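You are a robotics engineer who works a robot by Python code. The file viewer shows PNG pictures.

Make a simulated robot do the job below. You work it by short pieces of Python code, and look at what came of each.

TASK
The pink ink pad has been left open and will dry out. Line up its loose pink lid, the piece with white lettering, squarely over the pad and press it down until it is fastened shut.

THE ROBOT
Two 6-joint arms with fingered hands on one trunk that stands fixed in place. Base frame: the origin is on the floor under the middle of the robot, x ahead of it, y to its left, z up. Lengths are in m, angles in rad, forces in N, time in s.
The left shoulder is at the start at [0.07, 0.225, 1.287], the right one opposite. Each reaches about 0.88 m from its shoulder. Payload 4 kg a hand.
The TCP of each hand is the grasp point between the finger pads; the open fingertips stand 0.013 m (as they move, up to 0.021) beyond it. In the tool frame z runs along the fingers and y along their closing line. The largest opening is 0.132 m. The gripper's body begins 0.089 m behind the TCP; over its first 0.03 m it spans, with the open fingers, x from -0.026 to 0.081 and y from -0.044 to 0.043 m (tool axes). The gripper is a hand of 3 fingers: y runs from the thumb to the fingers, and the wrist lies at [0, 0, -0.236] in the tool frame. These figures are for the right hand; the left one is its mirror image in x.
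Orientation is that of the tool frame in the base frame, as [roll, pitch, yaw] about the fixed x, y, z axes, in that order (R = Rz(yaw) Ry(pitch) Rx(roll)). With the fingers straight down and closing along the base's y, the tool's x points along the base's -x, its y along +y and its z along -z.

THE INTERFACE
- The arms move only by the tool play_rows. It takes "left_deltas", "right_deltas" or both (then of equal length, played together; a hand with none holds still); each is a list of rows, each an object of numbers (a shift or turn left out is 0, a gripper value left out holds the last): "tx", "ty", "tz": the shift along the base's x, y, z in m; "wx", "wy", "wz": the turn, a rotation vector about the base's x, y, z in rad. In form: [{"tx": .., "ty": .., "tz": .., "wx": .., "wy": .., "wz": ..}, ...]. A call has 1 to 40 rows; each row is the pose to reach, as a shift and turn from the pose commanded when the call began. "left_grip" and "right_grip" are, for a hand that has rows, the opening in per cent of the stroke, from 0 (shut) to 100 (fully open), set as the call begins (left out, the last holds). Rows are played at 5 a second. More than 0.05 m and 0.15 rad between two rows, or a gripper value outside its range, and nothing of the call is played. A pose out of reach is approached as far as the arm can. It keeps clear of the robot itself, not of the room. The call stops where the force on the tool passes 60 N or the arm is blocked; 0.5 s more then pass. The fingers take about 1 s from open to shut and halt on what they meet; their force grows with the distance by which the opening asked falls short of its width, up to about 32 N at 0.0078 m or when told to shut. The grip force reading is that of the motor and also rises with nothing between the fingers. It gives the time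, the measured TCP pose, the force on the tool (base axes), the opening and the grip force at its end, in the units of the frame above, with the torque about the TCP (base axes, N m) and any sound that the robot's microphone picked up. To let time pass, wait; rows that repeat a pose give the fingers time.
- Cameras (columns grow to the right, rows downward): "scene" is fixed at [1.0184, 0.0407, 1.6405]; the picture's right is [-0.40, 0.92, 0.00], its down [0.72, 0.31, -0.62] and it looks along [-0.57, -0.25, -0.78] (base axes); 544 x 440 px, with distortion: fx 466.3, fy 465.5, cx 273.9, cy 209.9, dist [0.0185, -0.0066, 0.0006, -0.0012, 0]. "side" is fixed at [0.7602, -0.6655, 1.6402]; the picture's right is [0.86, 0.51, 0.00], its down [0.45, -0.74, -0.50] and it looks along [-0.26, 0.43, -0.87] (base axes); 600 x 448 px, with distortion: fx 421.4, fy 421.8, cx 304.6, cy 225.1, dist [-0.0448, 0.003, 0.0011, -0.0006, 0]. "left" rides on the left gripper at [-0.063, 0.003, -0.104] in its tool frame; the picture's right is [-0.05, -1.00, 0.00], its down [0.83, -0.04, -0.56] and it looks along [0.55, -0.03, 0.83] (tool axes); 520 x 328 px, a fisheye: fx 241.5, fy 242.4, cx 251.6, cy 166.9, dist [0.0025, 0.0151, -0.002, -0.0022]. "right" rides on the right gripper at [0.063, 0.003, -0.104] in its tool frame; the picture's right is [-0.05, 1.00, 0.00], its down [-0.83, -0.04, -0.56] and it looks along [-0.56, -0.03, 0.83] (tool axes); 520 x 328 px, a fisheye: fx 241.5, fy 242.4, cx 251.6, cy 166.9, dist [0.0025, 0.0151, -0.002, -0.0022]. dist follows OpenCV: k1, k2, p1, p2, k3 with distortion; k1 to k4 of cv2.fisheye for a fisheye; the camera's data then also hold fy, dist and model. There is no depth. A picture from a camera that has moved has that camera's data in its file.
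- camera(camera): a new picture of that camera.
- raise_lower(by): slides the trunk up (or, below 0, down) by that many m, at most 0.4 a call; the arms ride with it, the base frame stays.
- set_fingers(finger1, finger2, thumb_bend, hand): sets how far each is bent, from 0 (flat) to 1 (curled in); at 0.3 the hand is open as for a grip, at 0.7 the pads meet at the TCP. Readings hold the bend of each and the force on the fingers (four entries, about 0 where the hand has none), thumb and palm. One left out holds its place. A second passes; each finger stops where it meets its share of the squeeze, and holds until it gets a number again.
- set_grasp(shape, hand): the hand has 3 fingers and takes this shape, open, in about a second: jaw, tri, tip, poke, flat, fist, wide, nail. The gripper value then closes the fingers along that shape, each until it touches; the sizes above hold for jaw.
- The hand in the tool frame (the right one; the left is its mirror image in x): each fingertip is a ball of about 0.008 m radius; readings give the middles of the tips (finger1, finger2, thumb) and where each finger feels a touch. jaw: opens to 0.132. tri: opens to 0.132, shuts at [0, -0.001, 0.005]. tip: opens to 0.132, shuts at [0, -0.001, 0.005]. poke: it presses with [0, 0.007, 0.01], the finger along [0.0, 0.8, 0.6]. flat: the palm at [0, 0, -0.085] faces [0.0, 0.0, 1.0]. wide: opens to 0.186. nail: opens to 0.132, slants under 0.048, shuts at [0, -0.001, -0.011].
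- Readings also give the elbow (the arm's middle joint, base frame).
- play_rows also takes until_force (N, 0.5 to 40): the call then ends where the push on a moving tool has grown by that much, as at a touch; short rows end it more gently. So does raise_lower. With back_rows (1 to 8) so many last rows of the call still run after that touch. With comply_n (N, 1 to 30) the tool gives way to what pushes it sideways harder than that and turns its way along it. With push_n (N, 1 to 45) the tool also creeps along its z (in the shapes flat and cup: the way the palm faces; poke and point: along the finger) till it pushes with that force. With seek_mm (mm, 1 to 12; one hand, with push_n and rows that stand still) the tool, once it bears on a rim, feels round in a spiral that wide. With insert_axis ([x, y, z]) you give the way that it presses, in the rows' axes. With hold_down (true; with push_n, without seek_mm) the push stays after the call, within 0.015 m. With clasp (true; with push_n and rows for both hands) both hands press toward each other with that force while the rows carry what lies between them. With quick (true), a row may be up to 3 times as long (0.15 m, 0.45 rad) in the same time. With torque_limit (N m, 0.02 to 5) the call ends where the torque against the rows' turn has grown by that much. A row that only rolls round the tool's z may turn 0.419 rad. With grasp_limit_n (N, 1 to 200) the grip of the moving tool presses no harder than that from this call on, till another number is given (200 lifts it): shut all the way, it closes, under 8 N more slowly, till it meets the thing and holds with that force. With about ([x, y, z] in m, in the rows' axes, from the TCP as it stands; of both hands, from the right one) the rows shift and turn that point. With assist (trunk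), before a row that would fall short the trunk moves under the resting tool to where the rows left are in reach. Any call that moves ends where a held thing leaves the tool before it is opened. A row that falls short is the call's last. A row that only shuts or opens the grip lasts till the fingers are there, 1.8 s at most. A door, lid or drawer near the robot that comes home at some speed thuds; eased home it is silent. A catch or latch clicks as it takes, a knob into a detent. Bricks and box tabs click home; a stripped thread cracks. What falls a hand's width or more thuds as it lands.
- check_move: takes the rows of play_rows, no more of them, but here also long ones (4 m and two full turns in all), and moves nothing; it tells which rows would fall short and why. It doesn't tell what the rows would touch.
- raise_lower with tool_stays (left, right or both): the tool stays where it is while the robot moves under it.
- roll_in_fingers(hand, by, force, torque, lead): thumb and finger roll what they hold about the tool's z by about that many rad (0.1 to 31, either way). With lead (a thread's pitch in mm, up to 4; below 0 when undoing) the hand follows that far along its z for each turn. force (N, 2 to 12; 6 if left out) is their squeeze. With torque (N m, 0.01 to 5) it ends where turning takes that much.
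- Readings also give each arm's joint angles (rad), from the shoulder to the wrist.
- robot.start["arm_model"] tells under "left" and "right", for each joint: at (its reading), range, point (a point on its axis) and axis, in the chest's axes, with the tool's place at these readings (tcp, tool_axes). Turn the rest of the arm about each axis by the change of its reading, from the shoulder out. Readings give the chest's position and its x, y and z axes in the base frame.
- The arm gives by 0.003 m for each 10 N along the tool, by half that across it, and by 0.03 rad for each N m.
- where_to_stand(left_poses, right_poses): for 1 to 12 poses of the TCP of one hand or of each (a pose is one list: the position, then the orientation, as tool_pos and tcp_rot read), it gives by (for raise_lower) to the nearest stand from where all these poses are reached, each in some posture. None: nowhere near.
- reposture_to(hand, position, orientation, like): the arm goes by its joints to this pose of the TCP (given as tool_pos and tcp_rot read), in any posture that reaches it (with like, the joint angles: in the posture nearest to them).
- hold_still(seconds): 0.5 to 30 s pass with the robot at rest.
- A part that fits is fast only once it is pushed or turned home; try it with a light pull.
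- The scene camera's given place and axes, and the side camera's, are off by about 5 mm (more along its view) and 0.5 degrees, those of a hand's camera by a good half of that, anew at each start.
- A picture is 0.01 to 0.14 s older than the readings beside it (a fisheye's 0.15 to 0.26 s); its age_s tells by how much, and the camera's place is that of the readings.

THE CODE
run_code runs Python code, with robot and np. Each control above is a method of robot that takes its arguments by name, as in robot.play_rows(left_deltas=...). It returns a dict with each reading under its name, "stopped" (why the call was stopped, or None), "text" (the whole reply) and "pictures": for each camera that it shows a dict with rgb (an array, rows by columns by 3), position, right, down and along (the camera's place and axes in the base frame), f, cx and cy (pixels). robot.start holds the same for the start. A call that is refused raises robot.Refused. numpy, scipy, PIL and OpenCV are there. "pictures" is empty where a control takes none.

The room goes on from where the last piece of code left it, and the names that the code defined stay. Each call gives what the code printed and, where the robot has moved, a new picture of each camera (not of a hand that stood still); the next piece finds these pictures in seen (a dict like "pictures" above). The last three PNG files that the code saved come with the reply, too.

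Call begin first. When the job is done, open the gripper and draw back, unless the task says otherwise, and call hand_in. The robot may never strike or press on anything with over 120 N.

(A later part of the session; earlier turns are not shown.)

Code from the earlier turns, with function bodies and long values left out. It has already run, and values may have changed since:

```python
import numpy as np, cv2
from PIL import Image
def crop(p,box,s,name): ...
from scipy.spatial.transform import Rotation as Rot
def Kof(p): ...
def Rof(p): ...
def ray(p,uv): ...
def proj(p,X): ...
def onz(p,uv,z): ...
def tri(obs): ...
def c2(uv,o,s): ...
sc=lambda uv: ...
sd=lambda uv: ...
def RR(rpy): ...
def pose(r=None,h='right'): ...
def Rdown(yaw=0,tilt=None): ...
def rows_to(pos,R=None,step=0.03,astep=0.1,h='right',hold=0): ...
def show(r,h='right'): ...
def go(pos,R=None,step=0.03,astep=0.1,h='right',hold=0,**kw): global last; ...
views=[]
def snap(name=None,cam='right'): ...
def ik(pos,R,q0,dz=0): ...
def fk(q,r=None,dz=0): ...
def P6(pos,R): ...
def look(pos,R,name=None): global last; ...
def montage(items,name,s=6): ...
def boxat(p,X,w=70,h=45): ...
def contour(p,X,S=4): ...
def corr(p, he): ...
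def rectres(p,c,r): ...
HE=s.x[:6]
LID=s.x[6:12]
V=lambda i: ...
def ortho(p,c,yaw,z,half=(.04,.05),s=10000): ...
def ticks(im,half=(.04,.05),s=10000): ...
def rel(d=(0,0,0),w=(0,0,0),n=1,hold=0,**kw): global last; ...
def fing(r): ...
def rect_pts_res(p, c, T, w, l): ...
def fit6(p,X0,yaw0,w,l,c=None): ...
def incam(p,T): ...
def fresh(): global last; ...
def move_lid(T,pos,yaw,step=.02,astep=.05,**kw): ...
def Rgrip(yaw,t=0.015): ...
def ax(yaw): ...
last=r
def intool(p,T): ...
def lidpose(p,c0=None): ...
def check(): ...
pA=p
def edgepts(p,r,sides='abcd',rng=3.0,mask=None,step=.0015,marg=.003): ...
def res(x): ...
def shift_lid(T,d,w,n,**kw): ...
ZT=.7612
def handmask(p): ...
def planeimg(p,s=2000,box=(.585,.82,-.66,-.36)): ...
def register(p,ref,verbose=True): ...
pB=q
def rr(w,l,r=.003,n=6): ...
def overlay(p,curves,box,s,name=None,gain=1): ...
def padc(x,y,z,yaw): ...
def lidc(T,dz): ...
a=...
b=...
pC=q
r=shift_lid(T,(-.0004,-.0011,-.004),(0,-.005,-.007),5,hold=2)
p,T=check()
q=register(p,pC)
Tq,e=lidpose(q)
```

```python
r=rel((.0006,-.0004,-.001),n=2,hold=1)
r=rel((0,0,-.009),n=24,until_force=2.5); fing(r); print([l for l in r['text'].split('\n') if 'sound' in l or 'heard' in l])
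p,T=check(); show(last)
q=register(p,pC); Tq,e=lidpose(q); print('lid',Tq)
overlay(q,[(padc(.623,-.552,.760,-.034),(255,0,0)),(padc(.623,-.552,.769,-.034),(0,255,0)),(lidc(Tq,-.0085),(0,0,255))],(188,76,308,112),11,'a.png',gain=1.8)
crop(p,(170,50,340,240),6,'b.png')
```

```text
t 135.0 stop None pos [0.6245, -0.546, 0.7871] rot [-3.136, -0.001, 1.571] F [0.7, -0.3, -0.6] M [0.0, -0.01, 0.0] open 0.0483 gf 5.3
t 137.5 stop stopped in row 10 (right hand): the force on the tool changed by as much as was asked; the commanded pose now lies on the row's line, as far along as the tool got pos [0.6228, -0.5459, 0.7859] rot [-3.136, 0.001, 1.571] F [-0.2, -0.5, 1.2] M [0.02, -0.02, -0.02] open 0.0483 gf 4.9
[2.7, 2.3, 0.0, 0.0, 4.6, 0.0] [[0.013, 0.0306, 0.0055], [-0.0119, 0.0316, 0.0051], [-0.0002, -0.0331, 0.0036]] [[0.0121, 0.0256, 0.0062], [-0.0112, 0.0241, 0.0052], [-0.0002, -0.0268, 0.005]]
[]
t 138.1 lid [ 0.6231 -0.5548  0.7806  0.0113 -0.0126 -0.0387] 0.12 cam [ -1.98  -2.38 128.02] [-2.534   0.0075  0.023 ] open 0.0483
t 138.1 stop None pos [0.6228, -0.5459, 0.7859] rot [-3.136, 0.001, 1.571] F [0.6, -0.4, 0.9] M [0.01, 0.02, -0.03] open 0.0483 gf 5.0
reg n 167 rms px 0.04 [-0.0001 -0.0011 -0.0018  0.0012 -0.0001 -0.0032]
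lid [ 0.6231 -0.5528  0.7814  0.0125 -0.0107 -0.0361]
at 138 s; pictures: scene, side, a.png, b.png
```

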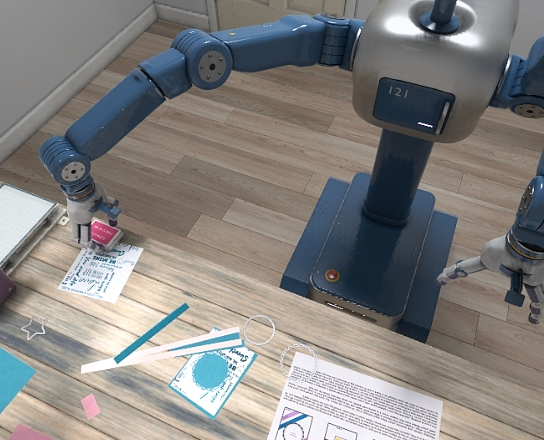

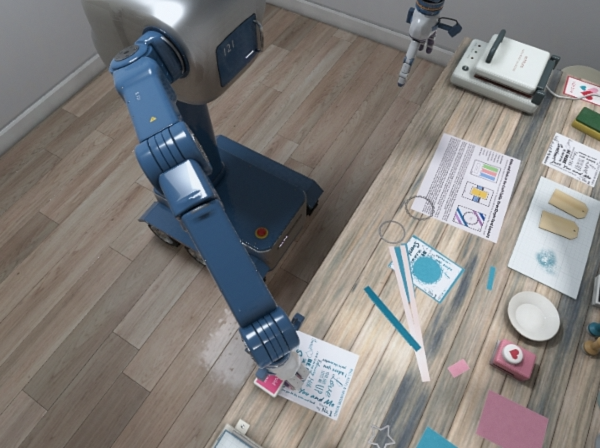

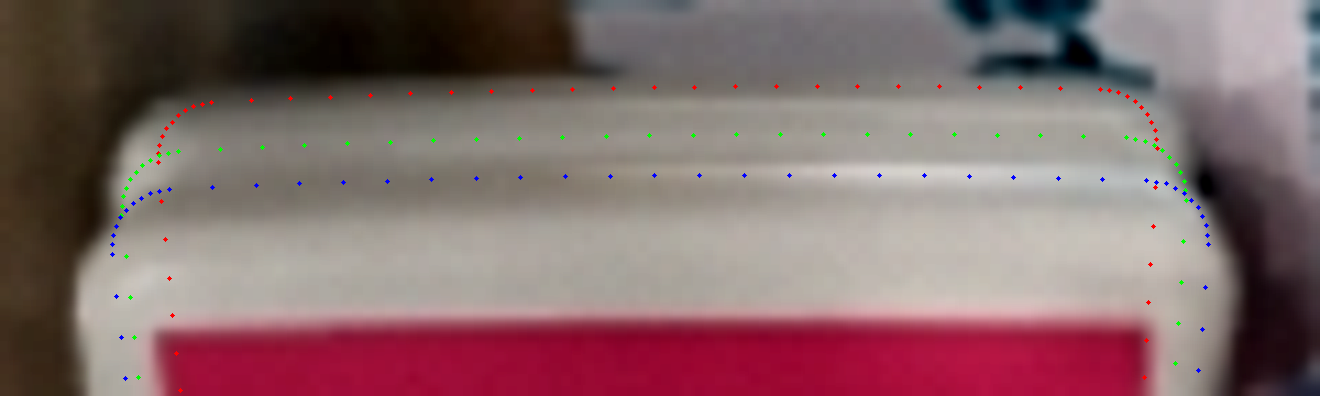

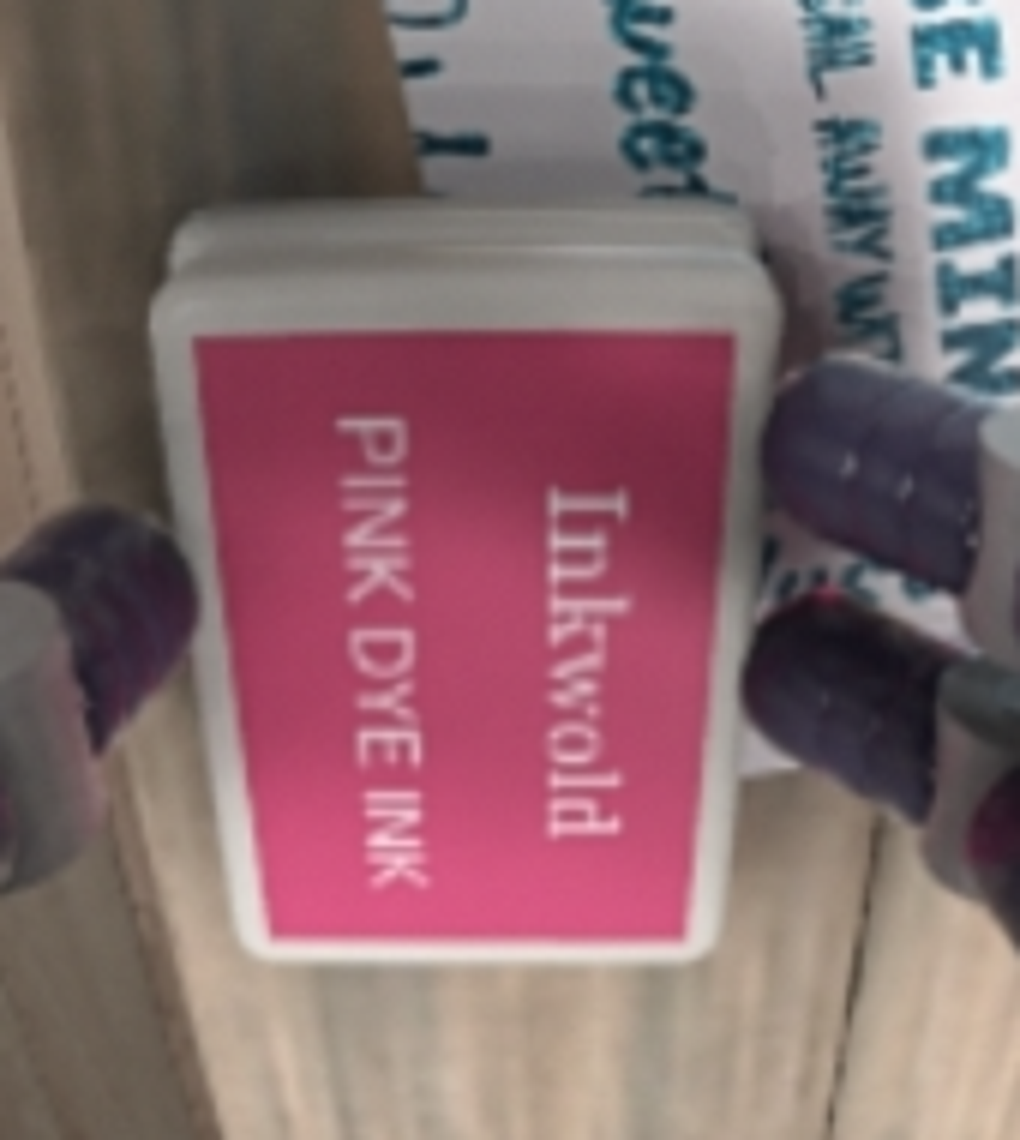

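```python
def snd(r): print([l for l in r['text'].split('\n') if any(w in l for w in('sound','heard','click','snap','thud'))])
r=rel((0,.0007,.001),n=2,hold=2)
p,T=check(); q=register(p,pC); Tq,e=lidpose(q); print('lid',Tq)
r=rel(hold=9,push_n=3.5); fing(r); snd(r)
p,T=check(); show(last)
q=register(p,pC); Tq,e=lidpose(q); print('lid',Tq)
overlay(q,[(padc(.623,-.552,.760,-.034),(255,0,0)),(padc(.623,-.552,.769,-.034),(0,255,0)),(lidc(Tq,-.009),(0,0,255))],(188,76,308,112),11,'a.png',gain=1.8)
```

```text
t 139.0 stop None pos [0.6233, -0.5456, 0.7862] rot [-3.136, 0.001, 1.571] F [-0.9, 0.4, 0.5] M [-0.01, 0.02, -0.02] open 0.0483 gf 4.6
t 139.6 lid [ 0.6233 -0.5546  0.7823  0.0148 -0.01   -0.0374] 0.11 cam [ -2.04  -2.52 128.21] [-2.5328  0.0077  0.0211] open 0.0483
reg n 167 rms px 0.05 [ 0.0002 -0.0024 -0.0005 -0.0009 -0.0003 -0.0014]
lid [ 0.6235 -0.5525  0.7814  0.0139 -0.0089 -0.0364]
t 141.8 stop None pos [0.6239, -0.545, 0.7855] rot [-3.138, 0.001, 1.571] F [-0.6, -0.6, 3.0] M [0.02, -0.02, 0.01] open 0.0483 gf 4.8
[2.6, 2.3, 0.1, 0.0, 5.1, 0.0] [[0.013, 0.0306, 0.0055], [-0.0119, 0.0316, 0.0051], [-0.0002, -0.0331, 0.0036]] [[0.0118, 0.0256, 0.0054], [-0.0111, 0.024, 0.0055], [-0.0002, -0.0278, 0.0058]]
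[]
t 142.4 lid [ 0.6243 -0.5548  0.7814  0.0107 -0.0085 -0.0365] 0.13 cam [ -1.99  -2.03 127.56] [-2.5352  0.011   0.0163] open 0.0483
t 142.4 stop None pos [0.624, -0.545, 0.7855] rot [-3.138, 0.001, 1.571] F [-0.6, -0.6, 2.9] M [0.02, -0.04, -0.02] open 0.0483 gf 5.2
reg n 166 rms px 0.04 [-0.0007 -0.0021 -0.0013  0.0004 -0.0003 -0.0022]
lid [ 0.6237 -0.5523  0.7813  0.0111 -0.007  -0.0349]
at 142 s; pictures: scene, side, a.png
```

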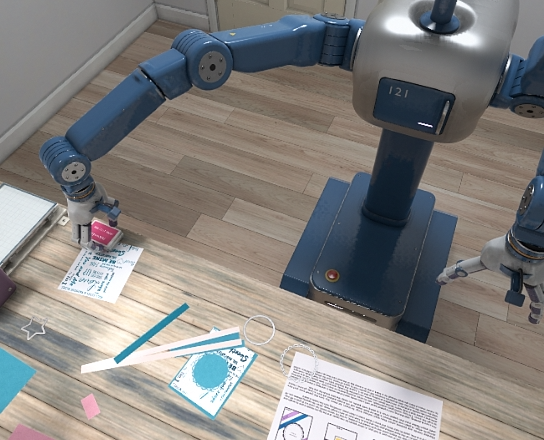

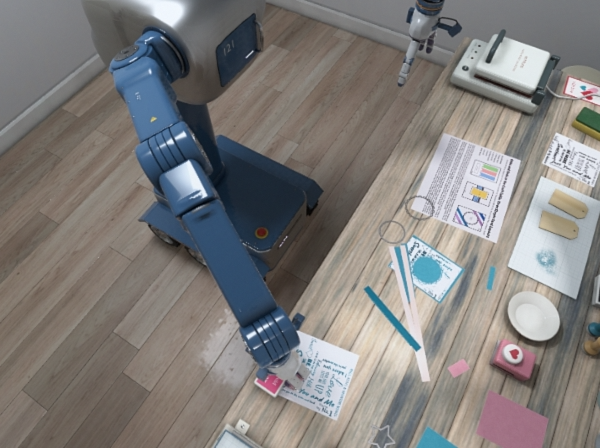

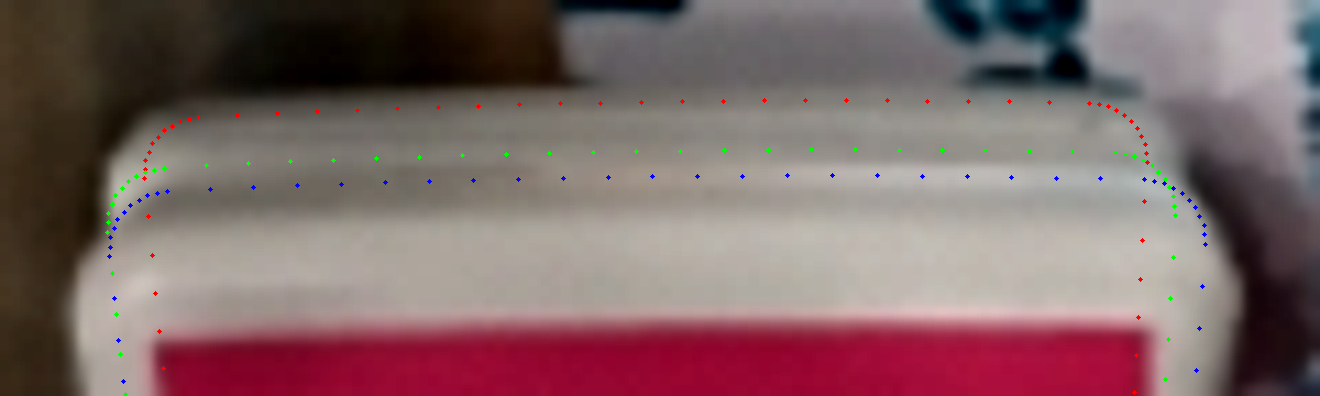

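```python
r=rel((0,0,.0018),n=2,hold=1)
r=rel((-.0006,.0003,0),n=1,hold=1)
r=rel(hold=7,push_n=1.5)
p,T=check(); q=register(p,pC); Tq,e=lidpose(q); print('lid',Tq)
r=rel(hold=6,right_grip=50); fing(r); snd(r)
p,T=check(); q=register(p,pC); Tq,e=lidpose(q); print('lid released',Tq)
overlay(q,[(padc(.623,-.552,.760,-.034),(255,0,0)),(padc(.623,-.552,.769,-.034),(0,255,0)),(lidc(Tq,-.009),(0,0,255))],(188,76,308,112),11,'a.png',gain=1.8)
r=rel((0,0,.03),n=5,hold=1)
n0=len(views)
look([.615,-.47,.815],Rdown(-1.6))
pp=corr(views[-1],HE)
b=boxat(pp,[.623,-.552,.772],55,55); crop(pp,b,9,'b.png')
```

```text
t 143.1 stop None pos [0.6236, -0.5449, 0.7857] rot [-3.136, 0.001, 1.571] F [0.9, 0.3, 2.4] M [0.0, -0.05, 0.0] open 0.0483 gf 4.6
t 143.6 stop None pos [0.6241, -0.5459, 0.7848] rot [-3.136, 0.001, 1.571] F [0.6, -0.1, 2.1] M [-0.03, -0.02, -0.01] open 0.0483 gf 5.2
t 145.5 stop None pos [0.6241, -0.5458, 0.7853] rot [-3.136, 0.001, 1.571] F [-0.6, 0.2, 0.6] M [0.01, 0.02, -0.01] open 0.0483 gf 4.2
t 146.1 lid [ 0.6221 -0.5548  0.7822  0.0152 -0.0115 -0.0381] 0.12 cam [ -1.98  -2.52 128.09] [-2.5315  0.0081  0.0246] open 0.0483
reg n 168 rms px 0.1 [ 0.0003 -0.003  -0.0011  0.0003  0.0015 -0.0023]
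lid [ 0.6227 -0.5518  0.7814  0.0155 -0.0114 -0.0353]
t 148.3 stop None pos [0.6238, -0.5452, 0.7849] rot [-3.136, 0.001, 1.571] F [0.6, -0.1, 0.2] M [-0.01, 0.02, -0.01] open 0.0659 gf 0.1
[0.0, 0.0, 0.0, 0.1, 0.0, 0.0] [[0.0127, 0.0405, 0.0053], [-0.0119, 0.041, 0.0052], [0.0003, -0.0418, 0.0045]] None
['heard: snap']
t 148.9 lid [ 0.622  -0.5549  0.7822  0.0132 -0.0108 -0.0391] 0.13 cam [ -2.2   -2.39 127.84] [-2.5334  0.0069  0.0237] open 0.0659
reg n 168 rms px 0.04 [ 0.0002 -0.0029 -0.001   0.0004  0.0015 -0.0025]
lid released [ 0.6225 -0.5519  0.7814  0.0137 -0.0106 -0.0362]
t 150.3 stop None pos [0.6224, -0.5451, 0.8154] rot [-3.136, 0.001, 1.571] F [0.5, -0.4, -0.2] M [0.04, 0.02, 0.0] open 0.0659 gf 0.1
t 151.9 stop None pos [0.615, -0.4698, 0.8152] rot [3.133, 0.008, 1.544] F [0.2, 0.4, 0.2] M [0.01, 0.03, -0.02] open 0.0659 gf 0.1
at 152 s; pictures: scene, right, side, a.png, b.png
```

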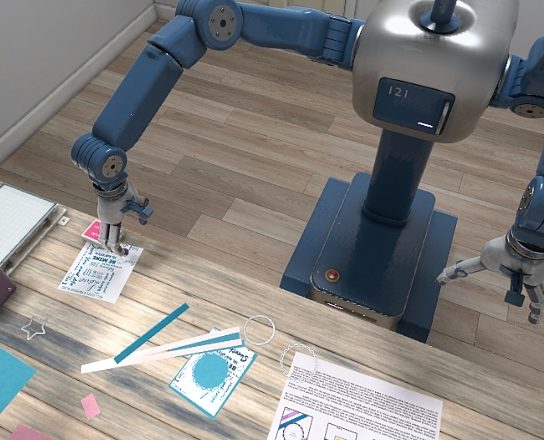

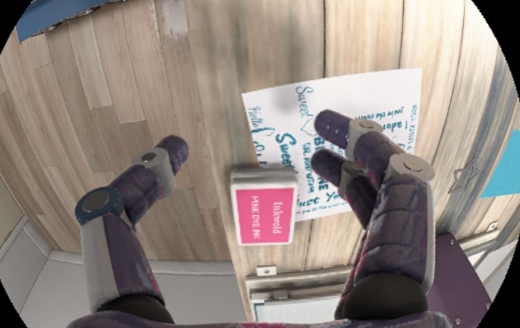

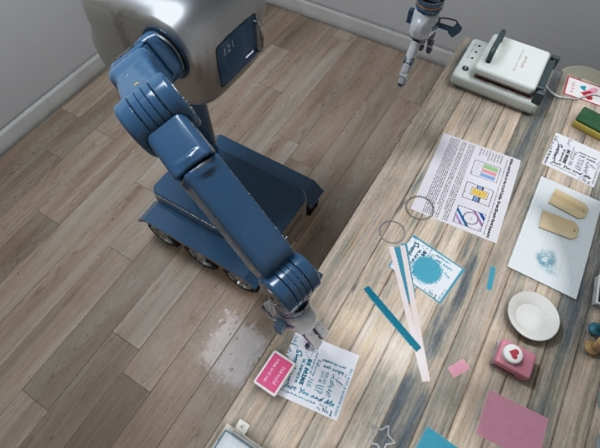

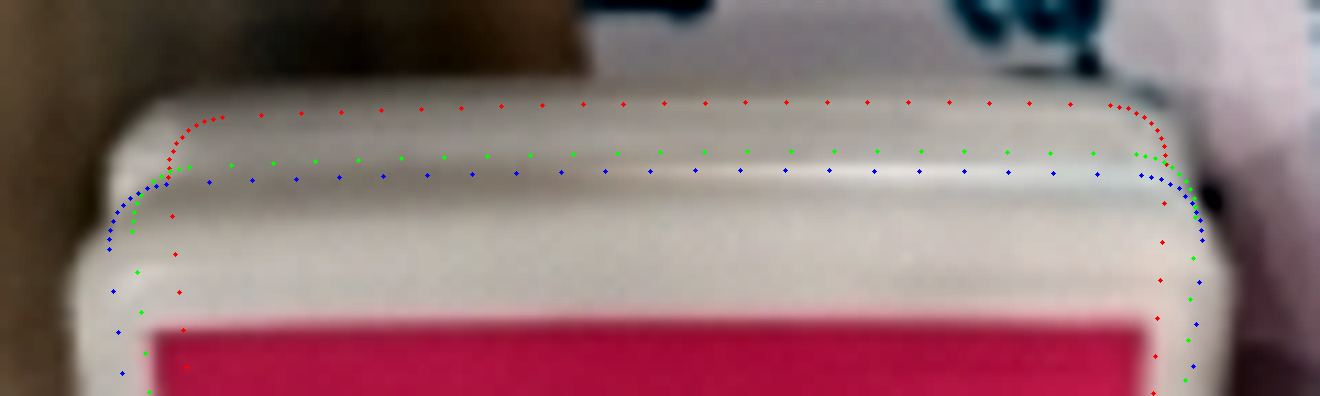

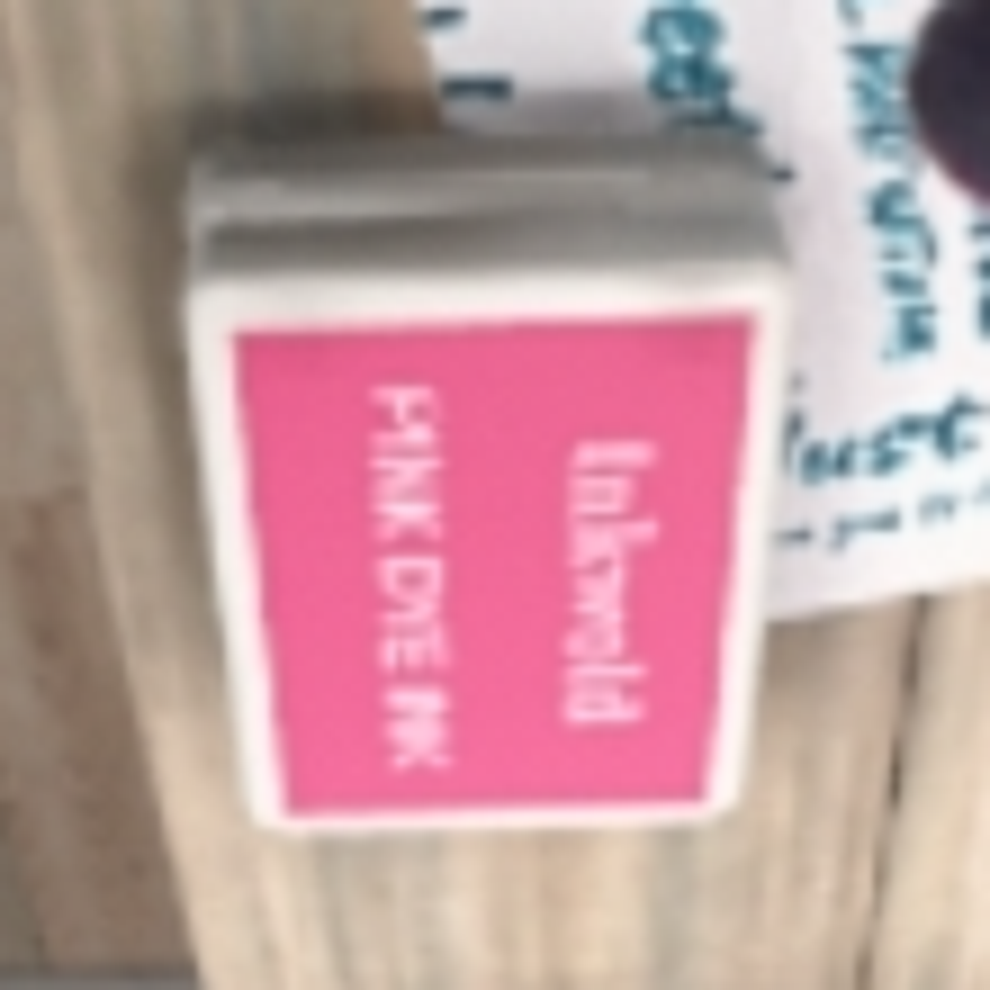

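```python
Rl=Rot.from_euler('y',-.85)*Rdown(0)
r=go([.58,-.50,.86],Rdown(0),hold=1,right_grip=85)
print(robot.check_move(right_deltas=rows_to([.58,-.545,.83],Rl))['text'])
```

```text
t 156.0 stop None pos [0.5809, -0.5005, 0.8601] rot [3.137, -0.001, -3.138] F [-0.2, 0.1, -0.3] M [0.02, -0.01, 0.01] open 0.1116 gf 0.1
right hand would fall short: row 9 (row 9: joint 1 at its end (1 is at the shoulder); short by 0.006 m and 0.105 rad; the last pose is in reach with the trunk moved by 0.1 m; with assist the robot looks for a place from which the rows are in reach)
right fingertips at the last pose, as now bent (base frame): [[0.576, -0.481, 0.817], [0.592, -0.481, 0.835], [0.583, -0.61, 0.826]]
at 156 s; pictures: scene, right, side
```

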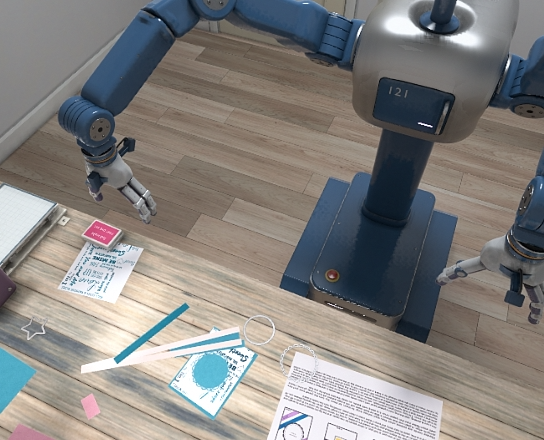

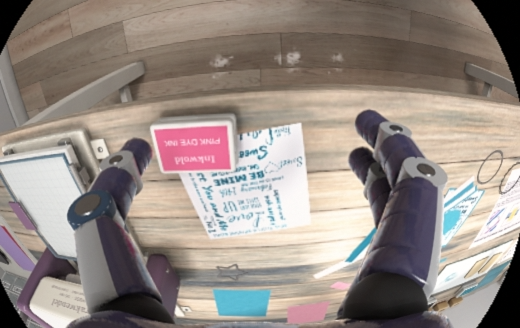

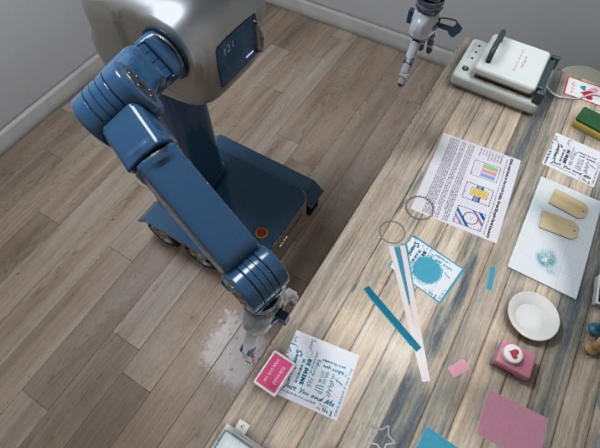

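```python
Rl=Rot.from_euler('y',-.55)*Rdown(0)
t=robot.check_move(right_deltas=rows_to([.585,-.545,.795],Rl))['text']; print(t)
if t.startswith('every'):
    go([.585,-.545,.83],Rl,hold=1)
    look([.585,-.545,.795],Rl); print(last['right_joint angles'])
    pL0=corr(views[-1],HE); crop(pL0,boxat(pL0,[.615,-.551,.772],75,45),8,'a.png')
    print(fit6(pL0,np.array([.6225,-.552,.7813]),-.036,LID[4],LID[5]))
```

```text
every row is in reach
right fingertips at the last pose, as now bent (base frame): [[0.578, -0.481, 0.784], [0.598, -0.481, 0.796], [0.587, -0.61, 0.791]]
t 158.1 stop None pos [0.5861, -0.5439, 0.8302] rot [3.13, 0.54, 3.132] F [0.6, -0.3, -0.6] M [-0.02, -0.01, -0.02] open 0.1116 gf 0.1
t 159.3 stop None pos [0.5851, -0.545, 0.7935] rot [-3.139, 0.547, 3.14] F [0.0, 0.4, -0.2] M [0.0, -0.01, 0.03] open 0.1116 gf 0.0
[2.674, 1.164, 0.0, 1.583, -1.189, -0.532, -1.543]
(array([ 0.6217, -0.5538,  0.7811, -0.0031, -0.0019, -0.0465]), np.float64(0.3079762884968398))
at 160 s; pictures: scene, right, side, a.png
```

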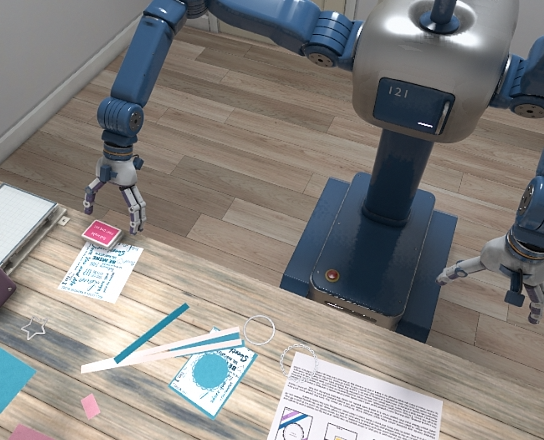

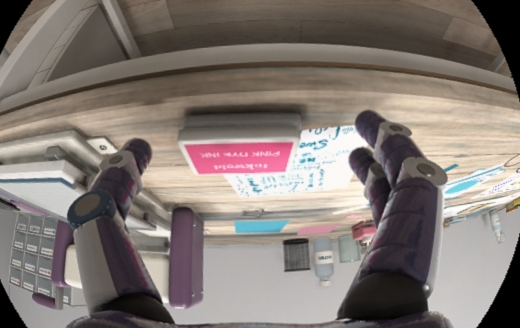

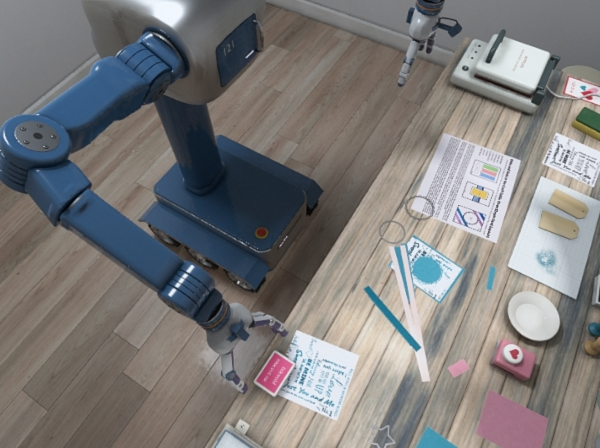

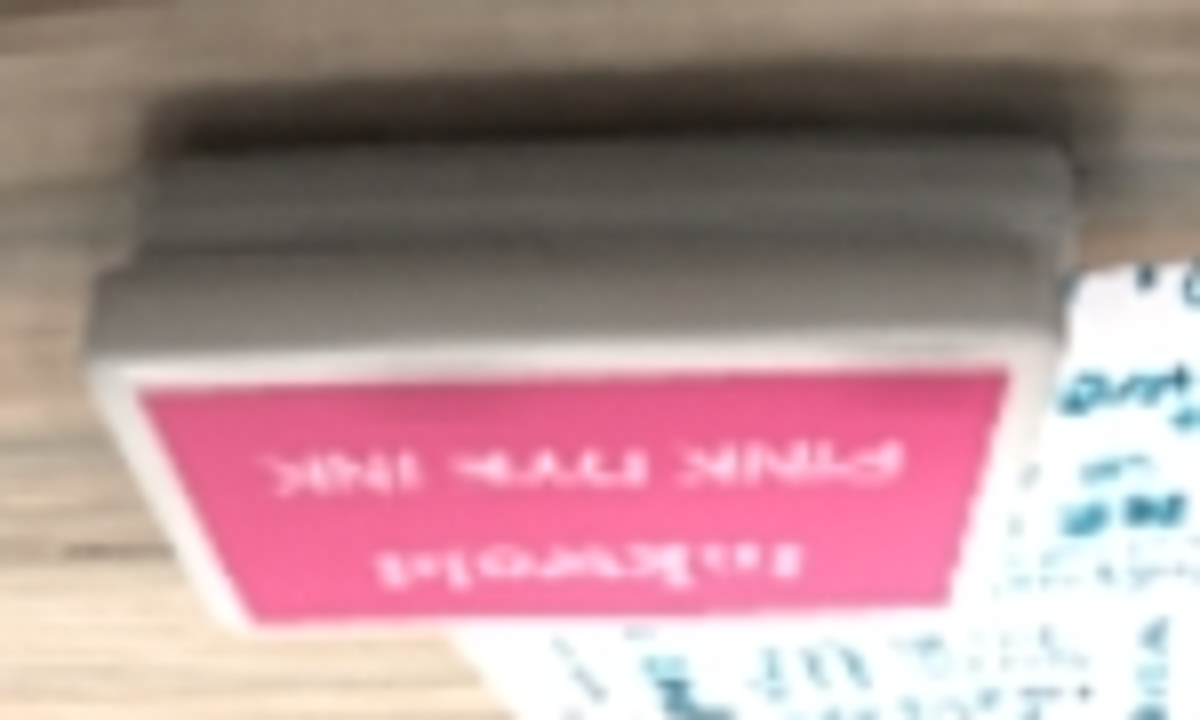

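```python
def sideortho(p,T,face,s=12000,half=.046,zr=(-.026,.006),gain=2.2):
    e1,e2=ax(T[5]); n,t,h={'-x':(-e1,e2,.025),'+y':(e2,e1,.036),'+x':(e1,e2,.025)}[face]
    a=np.arange(-half,half,1/s);z=np.arange(zr[1],zr[0],-1/s);Z,A=np.meshgrid(z,a,indexing='ij')
    X=T[:3]+n*h+A[...,None]*t+Z[...,None]*np.array([0,0,1.])
    u=proj(p,X.reshape(-1,3)).reshape(*A.shape,2).astype(np.float32)
    im=cv2.remap(p['rgb'],u[...,0],u[...,1],cv2.INTER_CUBIC)
    im=np.clip((im.astype(float)-40)*gain,0,255).astype(np.uint8)
    for k in range(-44,45,2):
        x=int((k/1000+half)*s); cv2.line(im,(x,im.shape[0]-(24 if k%10==0 else 10)),(x,im.shape[0]),(255,0,0),1)
        if k%10==0: cv2.putText(im,str(k),(x-10,im.shape[0]-28),0,.45,(255,0,0))
    hw=.036 if face!='+y' else .025
    for sg in(-1,1):
        x=int((sg*hw+half)*s)
        for y in range(0,im.shape[0],12): cv2.circle(im,(x,y),1,(0,255,0),-1)
    for k in range(0,-25,-2):
        y=int((zr[1]-k/1000)*s); cv2.line(im,(0,y),(14,y),(255,0,0),1); cv2.putText(im,str(k),(16,y+4),0,.4,(255,0,0))
    return im
TL,_=fit6(pL0,np.array([.6225,-.552,.7813]),-.036,LID[4],LID[5])
TP,_=fit6(pp,np.array([.6225,-.552,.7813]),-.036,LID[4],LID[5]); print(TL,TP)
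Image.fromarray(np.vstack([sideortho(pL0,TL,'-x'),sideortho(pp,TP,'+y',gain=1.6)])).save('a.png')
```

```text
[ 0.6217 -0.5538  0.7811 -0.0031 -0.0019 -0.0465] [ 0.6214 -0.5543  0.7811  0.0102 -0.0187 -0.0354]
at 160 s; pictures: a.png
```

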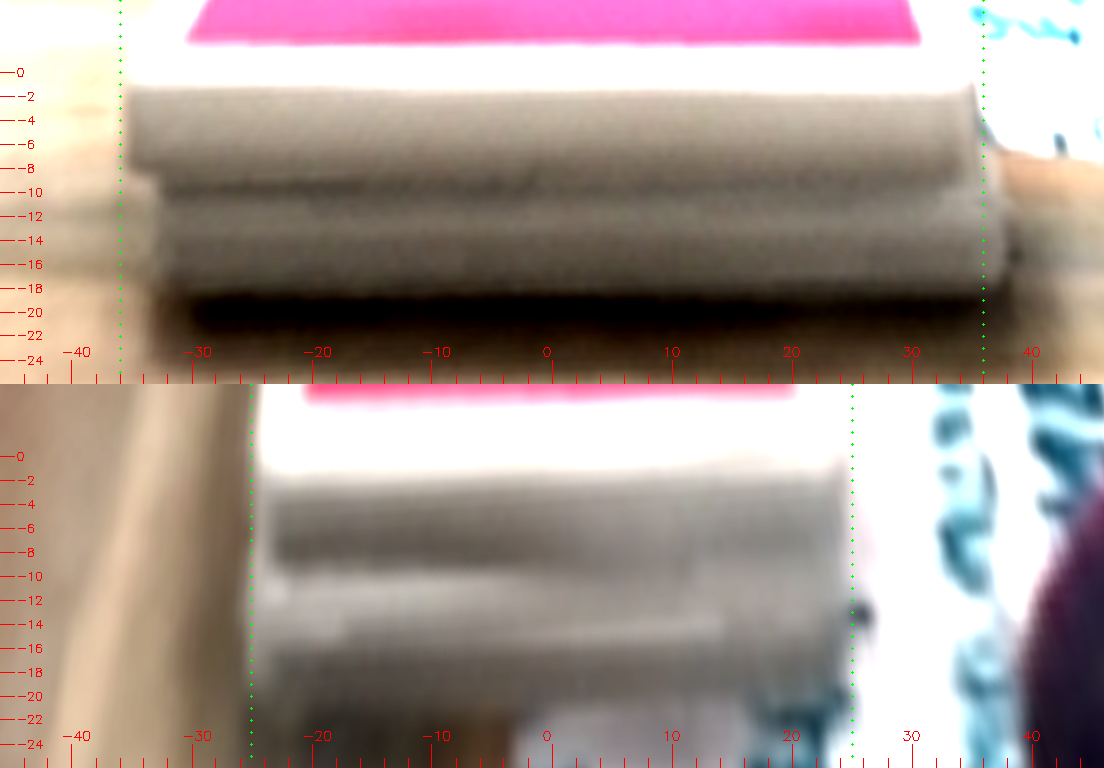

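```python
allsnd=[]
_pr=robot.play_rows
def rel(d=(0,0,0),w=(0,0,0),n=1,hold=0,**kw):
    global last
    v=np.r_[d,w]
    rows=[dict(zip(['tx','ty','tz','wx','wy','wz'],map(float,v*(i+1)/n))) for i in range(n)]
    r=robot.play_rows(right_deltas=rows+[rows[-1]]*hold,**kw); last=r; show(r); return r
def show(r,h='right'):
    print('t',r['time'],'stop',r['stopped'],'pos',r[h+'_tool_pos'],'rot',r[h+'_tcp_rot'],'F',r[h+'_contact_force'],'M',r[h+'_moment'],'open',r[h+'_opening'],'gf',r[h+'_gripper_force'],[l for l in r['text'].split('\n') if 'heard' in l or 'reach' in l])
def fresh():
    global last
    r=robot.hold_still(seconds=.6); last=r
    if 'heard' in r['text']: show(r)
    return snap()
go([.585,-.545,.83],Rl,hold=0)
Rg=Rot.from_euler('y',-.02)*Rdown(-.038)
go([.612,-.553,.825],Rg,hold=1,right_grip=66)
go([.617,-.5535,.80],Rg,step=.01,hold=2)
p=corr(fresh(),HE); T,e=fit6(p,np.array([.6225,-.553,.7813]),-.036,LID[4],LID[5]); print(T,e,intool(p,T))
crop(p,(130,60,380,220),5,'a.png')
```

```text
t 160.8 stop None pos [0.5858, -0.5462, 0.8307] rot [-3.139, 0.556, -3.136] F [-0.1, -0.3, -0.5] M [-0.01, 0.02, -0.04] open 0.1116 gf 0.0 []
t 162.9 stop None pos [0.61, -0.5522, 0.8235] rot [3.141, 0.018, 3.099] F [0.7, -0.4, -0.1] M [-0.03, -0.01, 0.0] open 0.0864 gf 0.1 []
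t 163.9 stop None pos [0.6159, -0.5546, 0.8005] rot [3.138, 0.019, 3.104] F [-0.4, 0.2, -0.6] M [0.0, 0.01, -0.01] open 0.0864 gf 0.0 []
[ 0.6224 -0.5537  0.7818  0.0032 -0.0103 -0.0357] 0.12215683552675227 [-0.0063  0.0011  0.019 ]
at 165 s; pictures: scene, right, side, a.png
```

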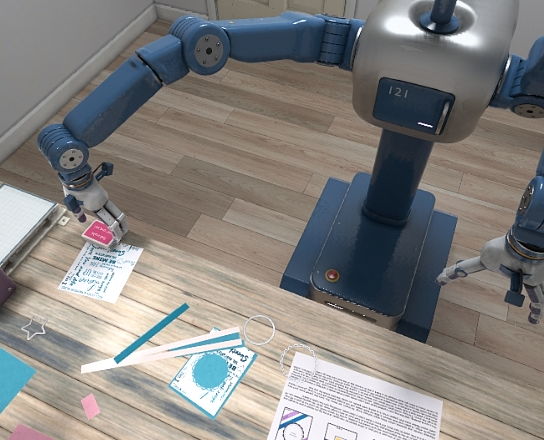

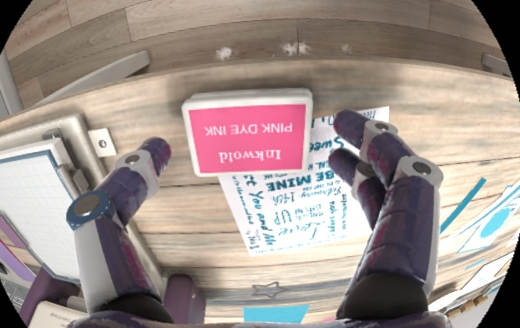

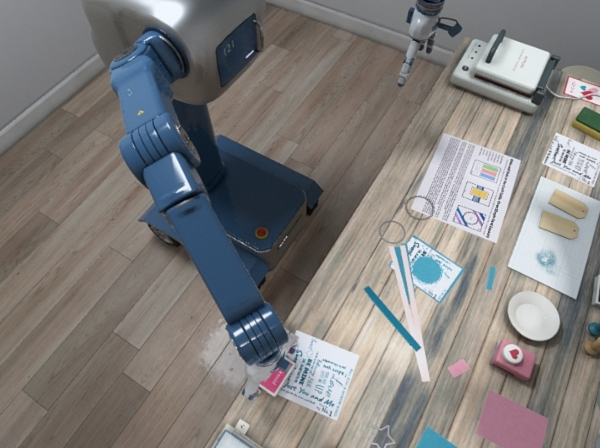

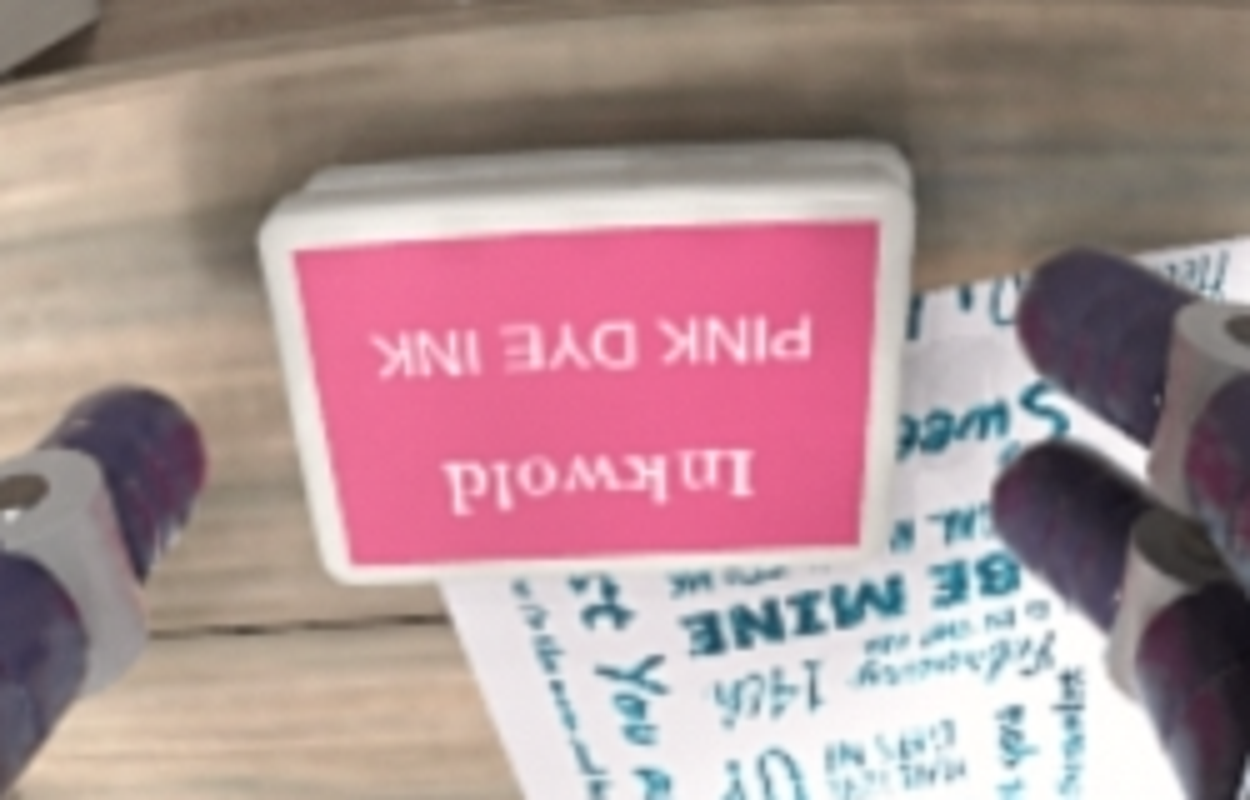

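```python
r=rel((0,.0011,-.017),n=6,hold=2)
p=corr(fresh(),HE); T,e=fit6(p,np.array([.6225,-.553,.7813]),-.036,LID[4],LID[5]); print(T,e,intool(p,T)); pD,TD=p,T
it=intool(p,T)
if abs(it[2]-.002)>.0006: r=rel((0,0,.002-it[2]),hold=2)
r=rel(hold=9,right_grip=0,grasp_limit_n=5); fing(r)
p=corr(fresh(),HE); T,e=fit6(p,np.array([.6225,-.553,.7813]),-.036,LID[4],LID[5]); print(T,e,intool(p,T)); pE,TE=p,T
r=rel((0,0,.004),n=4,hold=2); fing(r)
p=corr(fresh(),HE); T,e=fit6(p,np.array([.6225,-.553,.785]),-.036,LID[4],LID[5]); print(T,e,intool(p,T)); pF,TF=p,T
Image.fromarray(np.vstack([overlay(x,[],(160,85,340,135),7,gain=1.5) for x in (pD,pE,pF)])).save('a.png')
```

```text
t 166.2 stop None pos [0.6172, -0.5525, 0.7842] rot [3.138, 0.019, 3.104] F [0.5, -0.7, 0.3] M [0.0, 0.01, 0.0] open 0.0864 gf 0.1 []
[ 0.6237 -0.5519  0.78    0.0062 -0.011  -0.0335] 0.12540838257917458 [-0.0065  0.0008  0.0045]
t 167.6 stop None pos [0.6174, -0.5529, 0.7812] rot [3.138, 0.019, 3.104] F [-0.5, 0.5, 0.4] M [0.03, 0.01, -0.01] open 0.0864 gf 0.0 []
t 170.3 stop None pos [0.6171, -0.5528, 0.7814] rot [3.138, 0.019, 3.104] F [-0.1, -0.7, -0.5] M [0.0, -0.03, 0.03] open 0.0718 gf 5.0 []
[2.2, 2.2, 0.0, 0.1, 4.7, 0.0] [[0.0111, 0.0421, 0.0046], [-0.0122, 0.0418, 0.005], [0.0006, -0.046, 0.0038]] [[0.0119, 0.0366, 0.0066], [-0.0113, 0.0363, 0.008], [0.0003, -0.0392, 0.0036]]
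[ 0.6225 -0.5526  0.7821  0.0063 -0.0096 -0.046 ] 0.1272598474393459 [-0.0054  0.0004 -0.0005]
t 172.2 stop None pos [0.6162, -0.5532, 0.7844] rot [3.138, 0.019, 3.104] F [0.5, 0.0, -0.5] M [0.0, -0.01, -0.02] open 0.0718 gf 4.5 []
[2.4, 2.2, 0.0, 0.1, 4.7, 0.0] [[0.0111, 0.0421, 0.0046], [-0.0129, 0.042, 0.0065], [0.0006, -0.046, 0.0038]] [[0.0119, 0.0362, 0.0059], [-0.0106, 0.0367, 0.0058], [-0.0004, -0.039, 0.004]]
[ 0.6226 -0.5522  0.7851  0.0082 -0.0049 -0.0429] 0.13898197258895553 [-0.0063  0.0011 -0.0006]
at 173 s; pictures: scene, right, side, a.png
```

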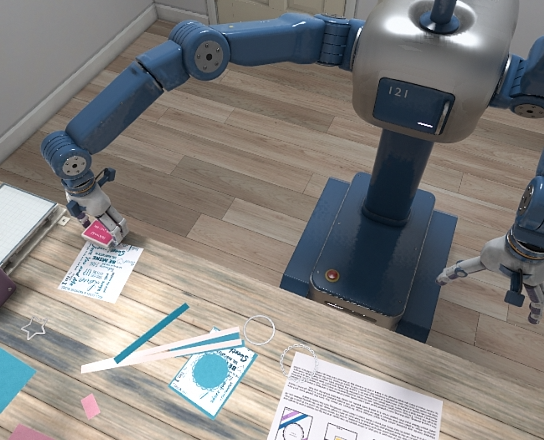

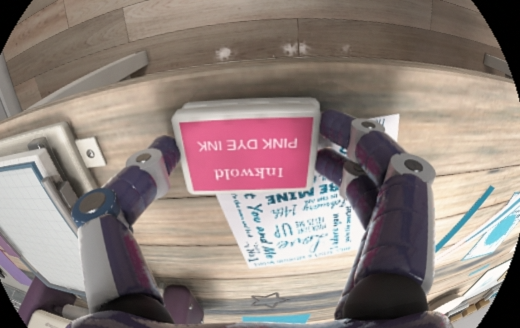

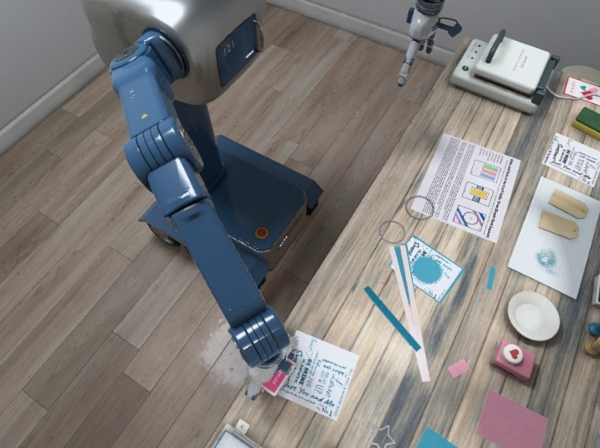

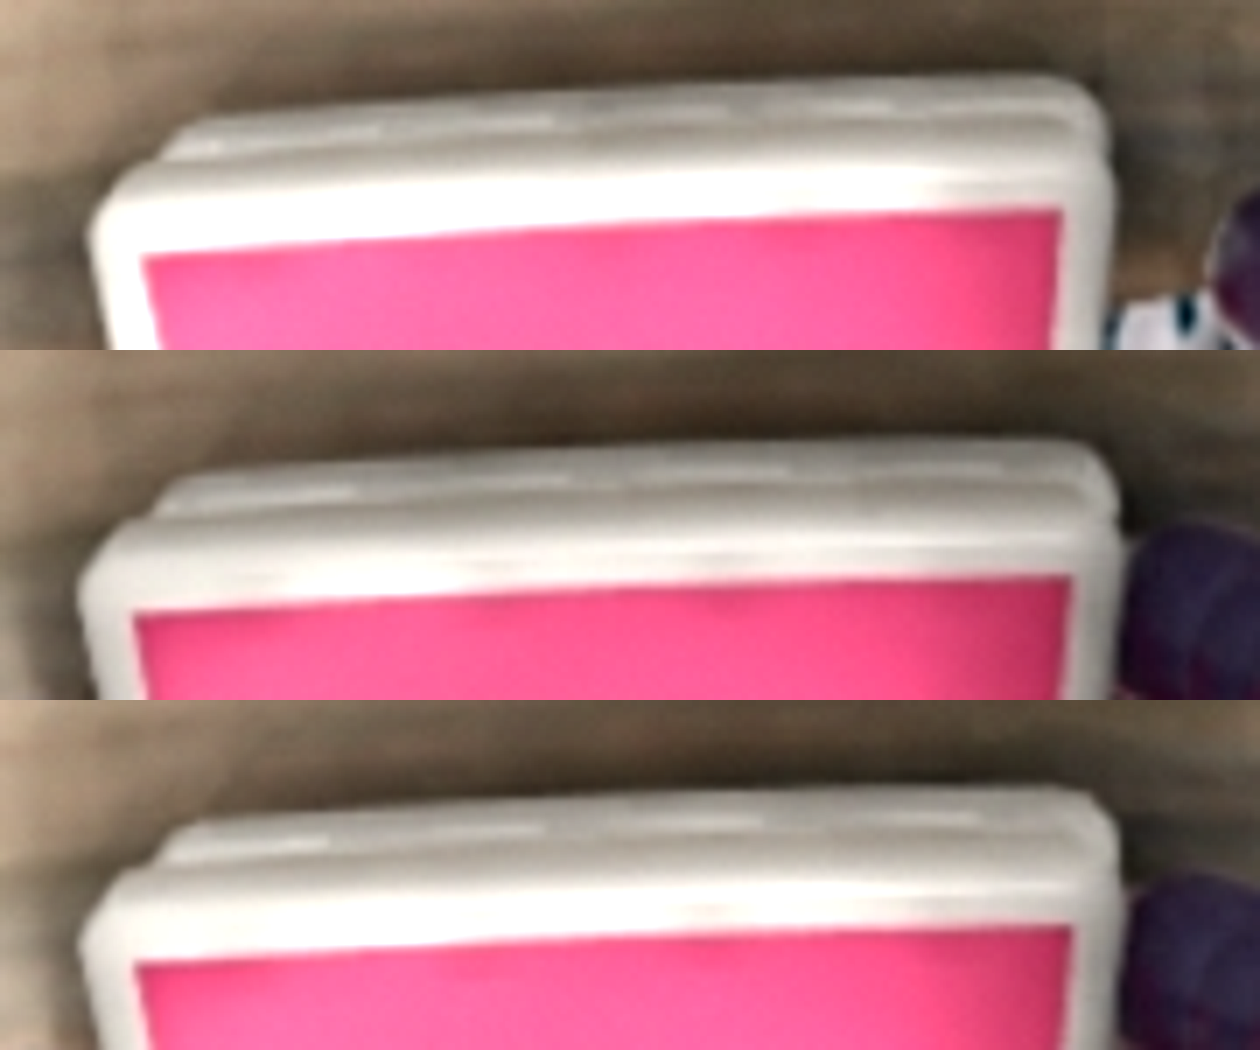

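```python
r=rel((0,0,.008),n=5,hold=2); fing(r)
p=corr(fresh(),HE); T,e=fit6(p,np.array([.6225,-.553,.793]),-.036,LID[4],LID[5]); print(T,e,intool(p,T)); pG,TG=p,T
sS=robot.camera(camera='scene')['pictures']['scene']
crop(sS,(70,200,150,270),10,'b.png')
r=rel((0,0,-.007),n=5,hold=1)
r=rel((0,0,-.008),n=16,until_force=2.5); fing(r)
p=corr(fresh(),HE); T,e=fit6(p,np.array([.6225,-.553,.7813]),-.036,LID[4],LID[5]); print(T,e,intool(p,T)); pH,TH=p,T; show(last)
Image.fromarray(np.vstack([overlay(x,[],(160,85,340,135),7,gain=1.5) for x in (pE,pG,pH)])).save('a.png')
```

```text
t 174.3 stop None pos [0.6173, -0.5527, 0.7924] rot [3.138, 0.019, 3.104] F [0.3, 0.9, 0.1] M [-0.03, -0.01, 0.02] open 0.0718 gf 5.0 []
[2.3, 2.2, 0.1, 0.1, 4.6, 0.0] [[0.0111, 0.0421, 0.0046], [-0.0129, 0.042, 0.0065], [0.0006, -0.046, 0.0038]] [[0.0119, 0.0356, 0.0063], [-0.011, 0.036, 0.006], [-0.0005, -0.0393, 0.0038]]
[ 0.6235 -0.5526  0.7919  0.0085 -0.0056 -0.0446] 0.13029227044415662 [-0.0061  0.0003  0.0006]
t 176.2 stop None pos [0.6168, -0.5528, 0.7878] rot [-3.141, 0.022, 3.109] F [-0.5, -0.2, -0.6] M [-0.04, 0.01, 0.02] open 0.0718 gf 4.5 []
t 179.7 stop stopped in row 15 (right hand): the force on the tool changed by as much as was asked; the commanded pose now lies on the row's line, as far along as the tool got pos [0.6172, -0.5523, 0.7822] rot [3.14, 0.022, 3.107] F [-0.5, 0.4, 0.3] M [-0.01, 0.0, -0.04] open 0.0718 gf 5.2 []
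[2.4, 2.4, 0.0, 0.0, 4.5, 0.0] [[0.0111, 0.0421, 0.0046], [-0.0129, 0.042, 0.0065], [0.0006, -0.046, 0.0038]] [[0.0123, 0.0355, 0.0067], [-0.0113, 0.0355, 0.0059], [-0.0002, -0.0388, 0.0037]]
[ 0.6209 -0.5525  0.7807  0.007  -0.0111 -0.0406] 0.12162670592061557 [-0.0036  0.0001  0.0014]
t 180.3 stop None pos [0.6173, -0.5524, 0.7821] rot [3.14, 0.022, 3.107] F [0.2, -0.7, 1.6] M [0.01, -0.02, -0.02] open 0.0718 gf 4.8 []
at 180 s; pictures: scene, right, side, b.png, a.png
```

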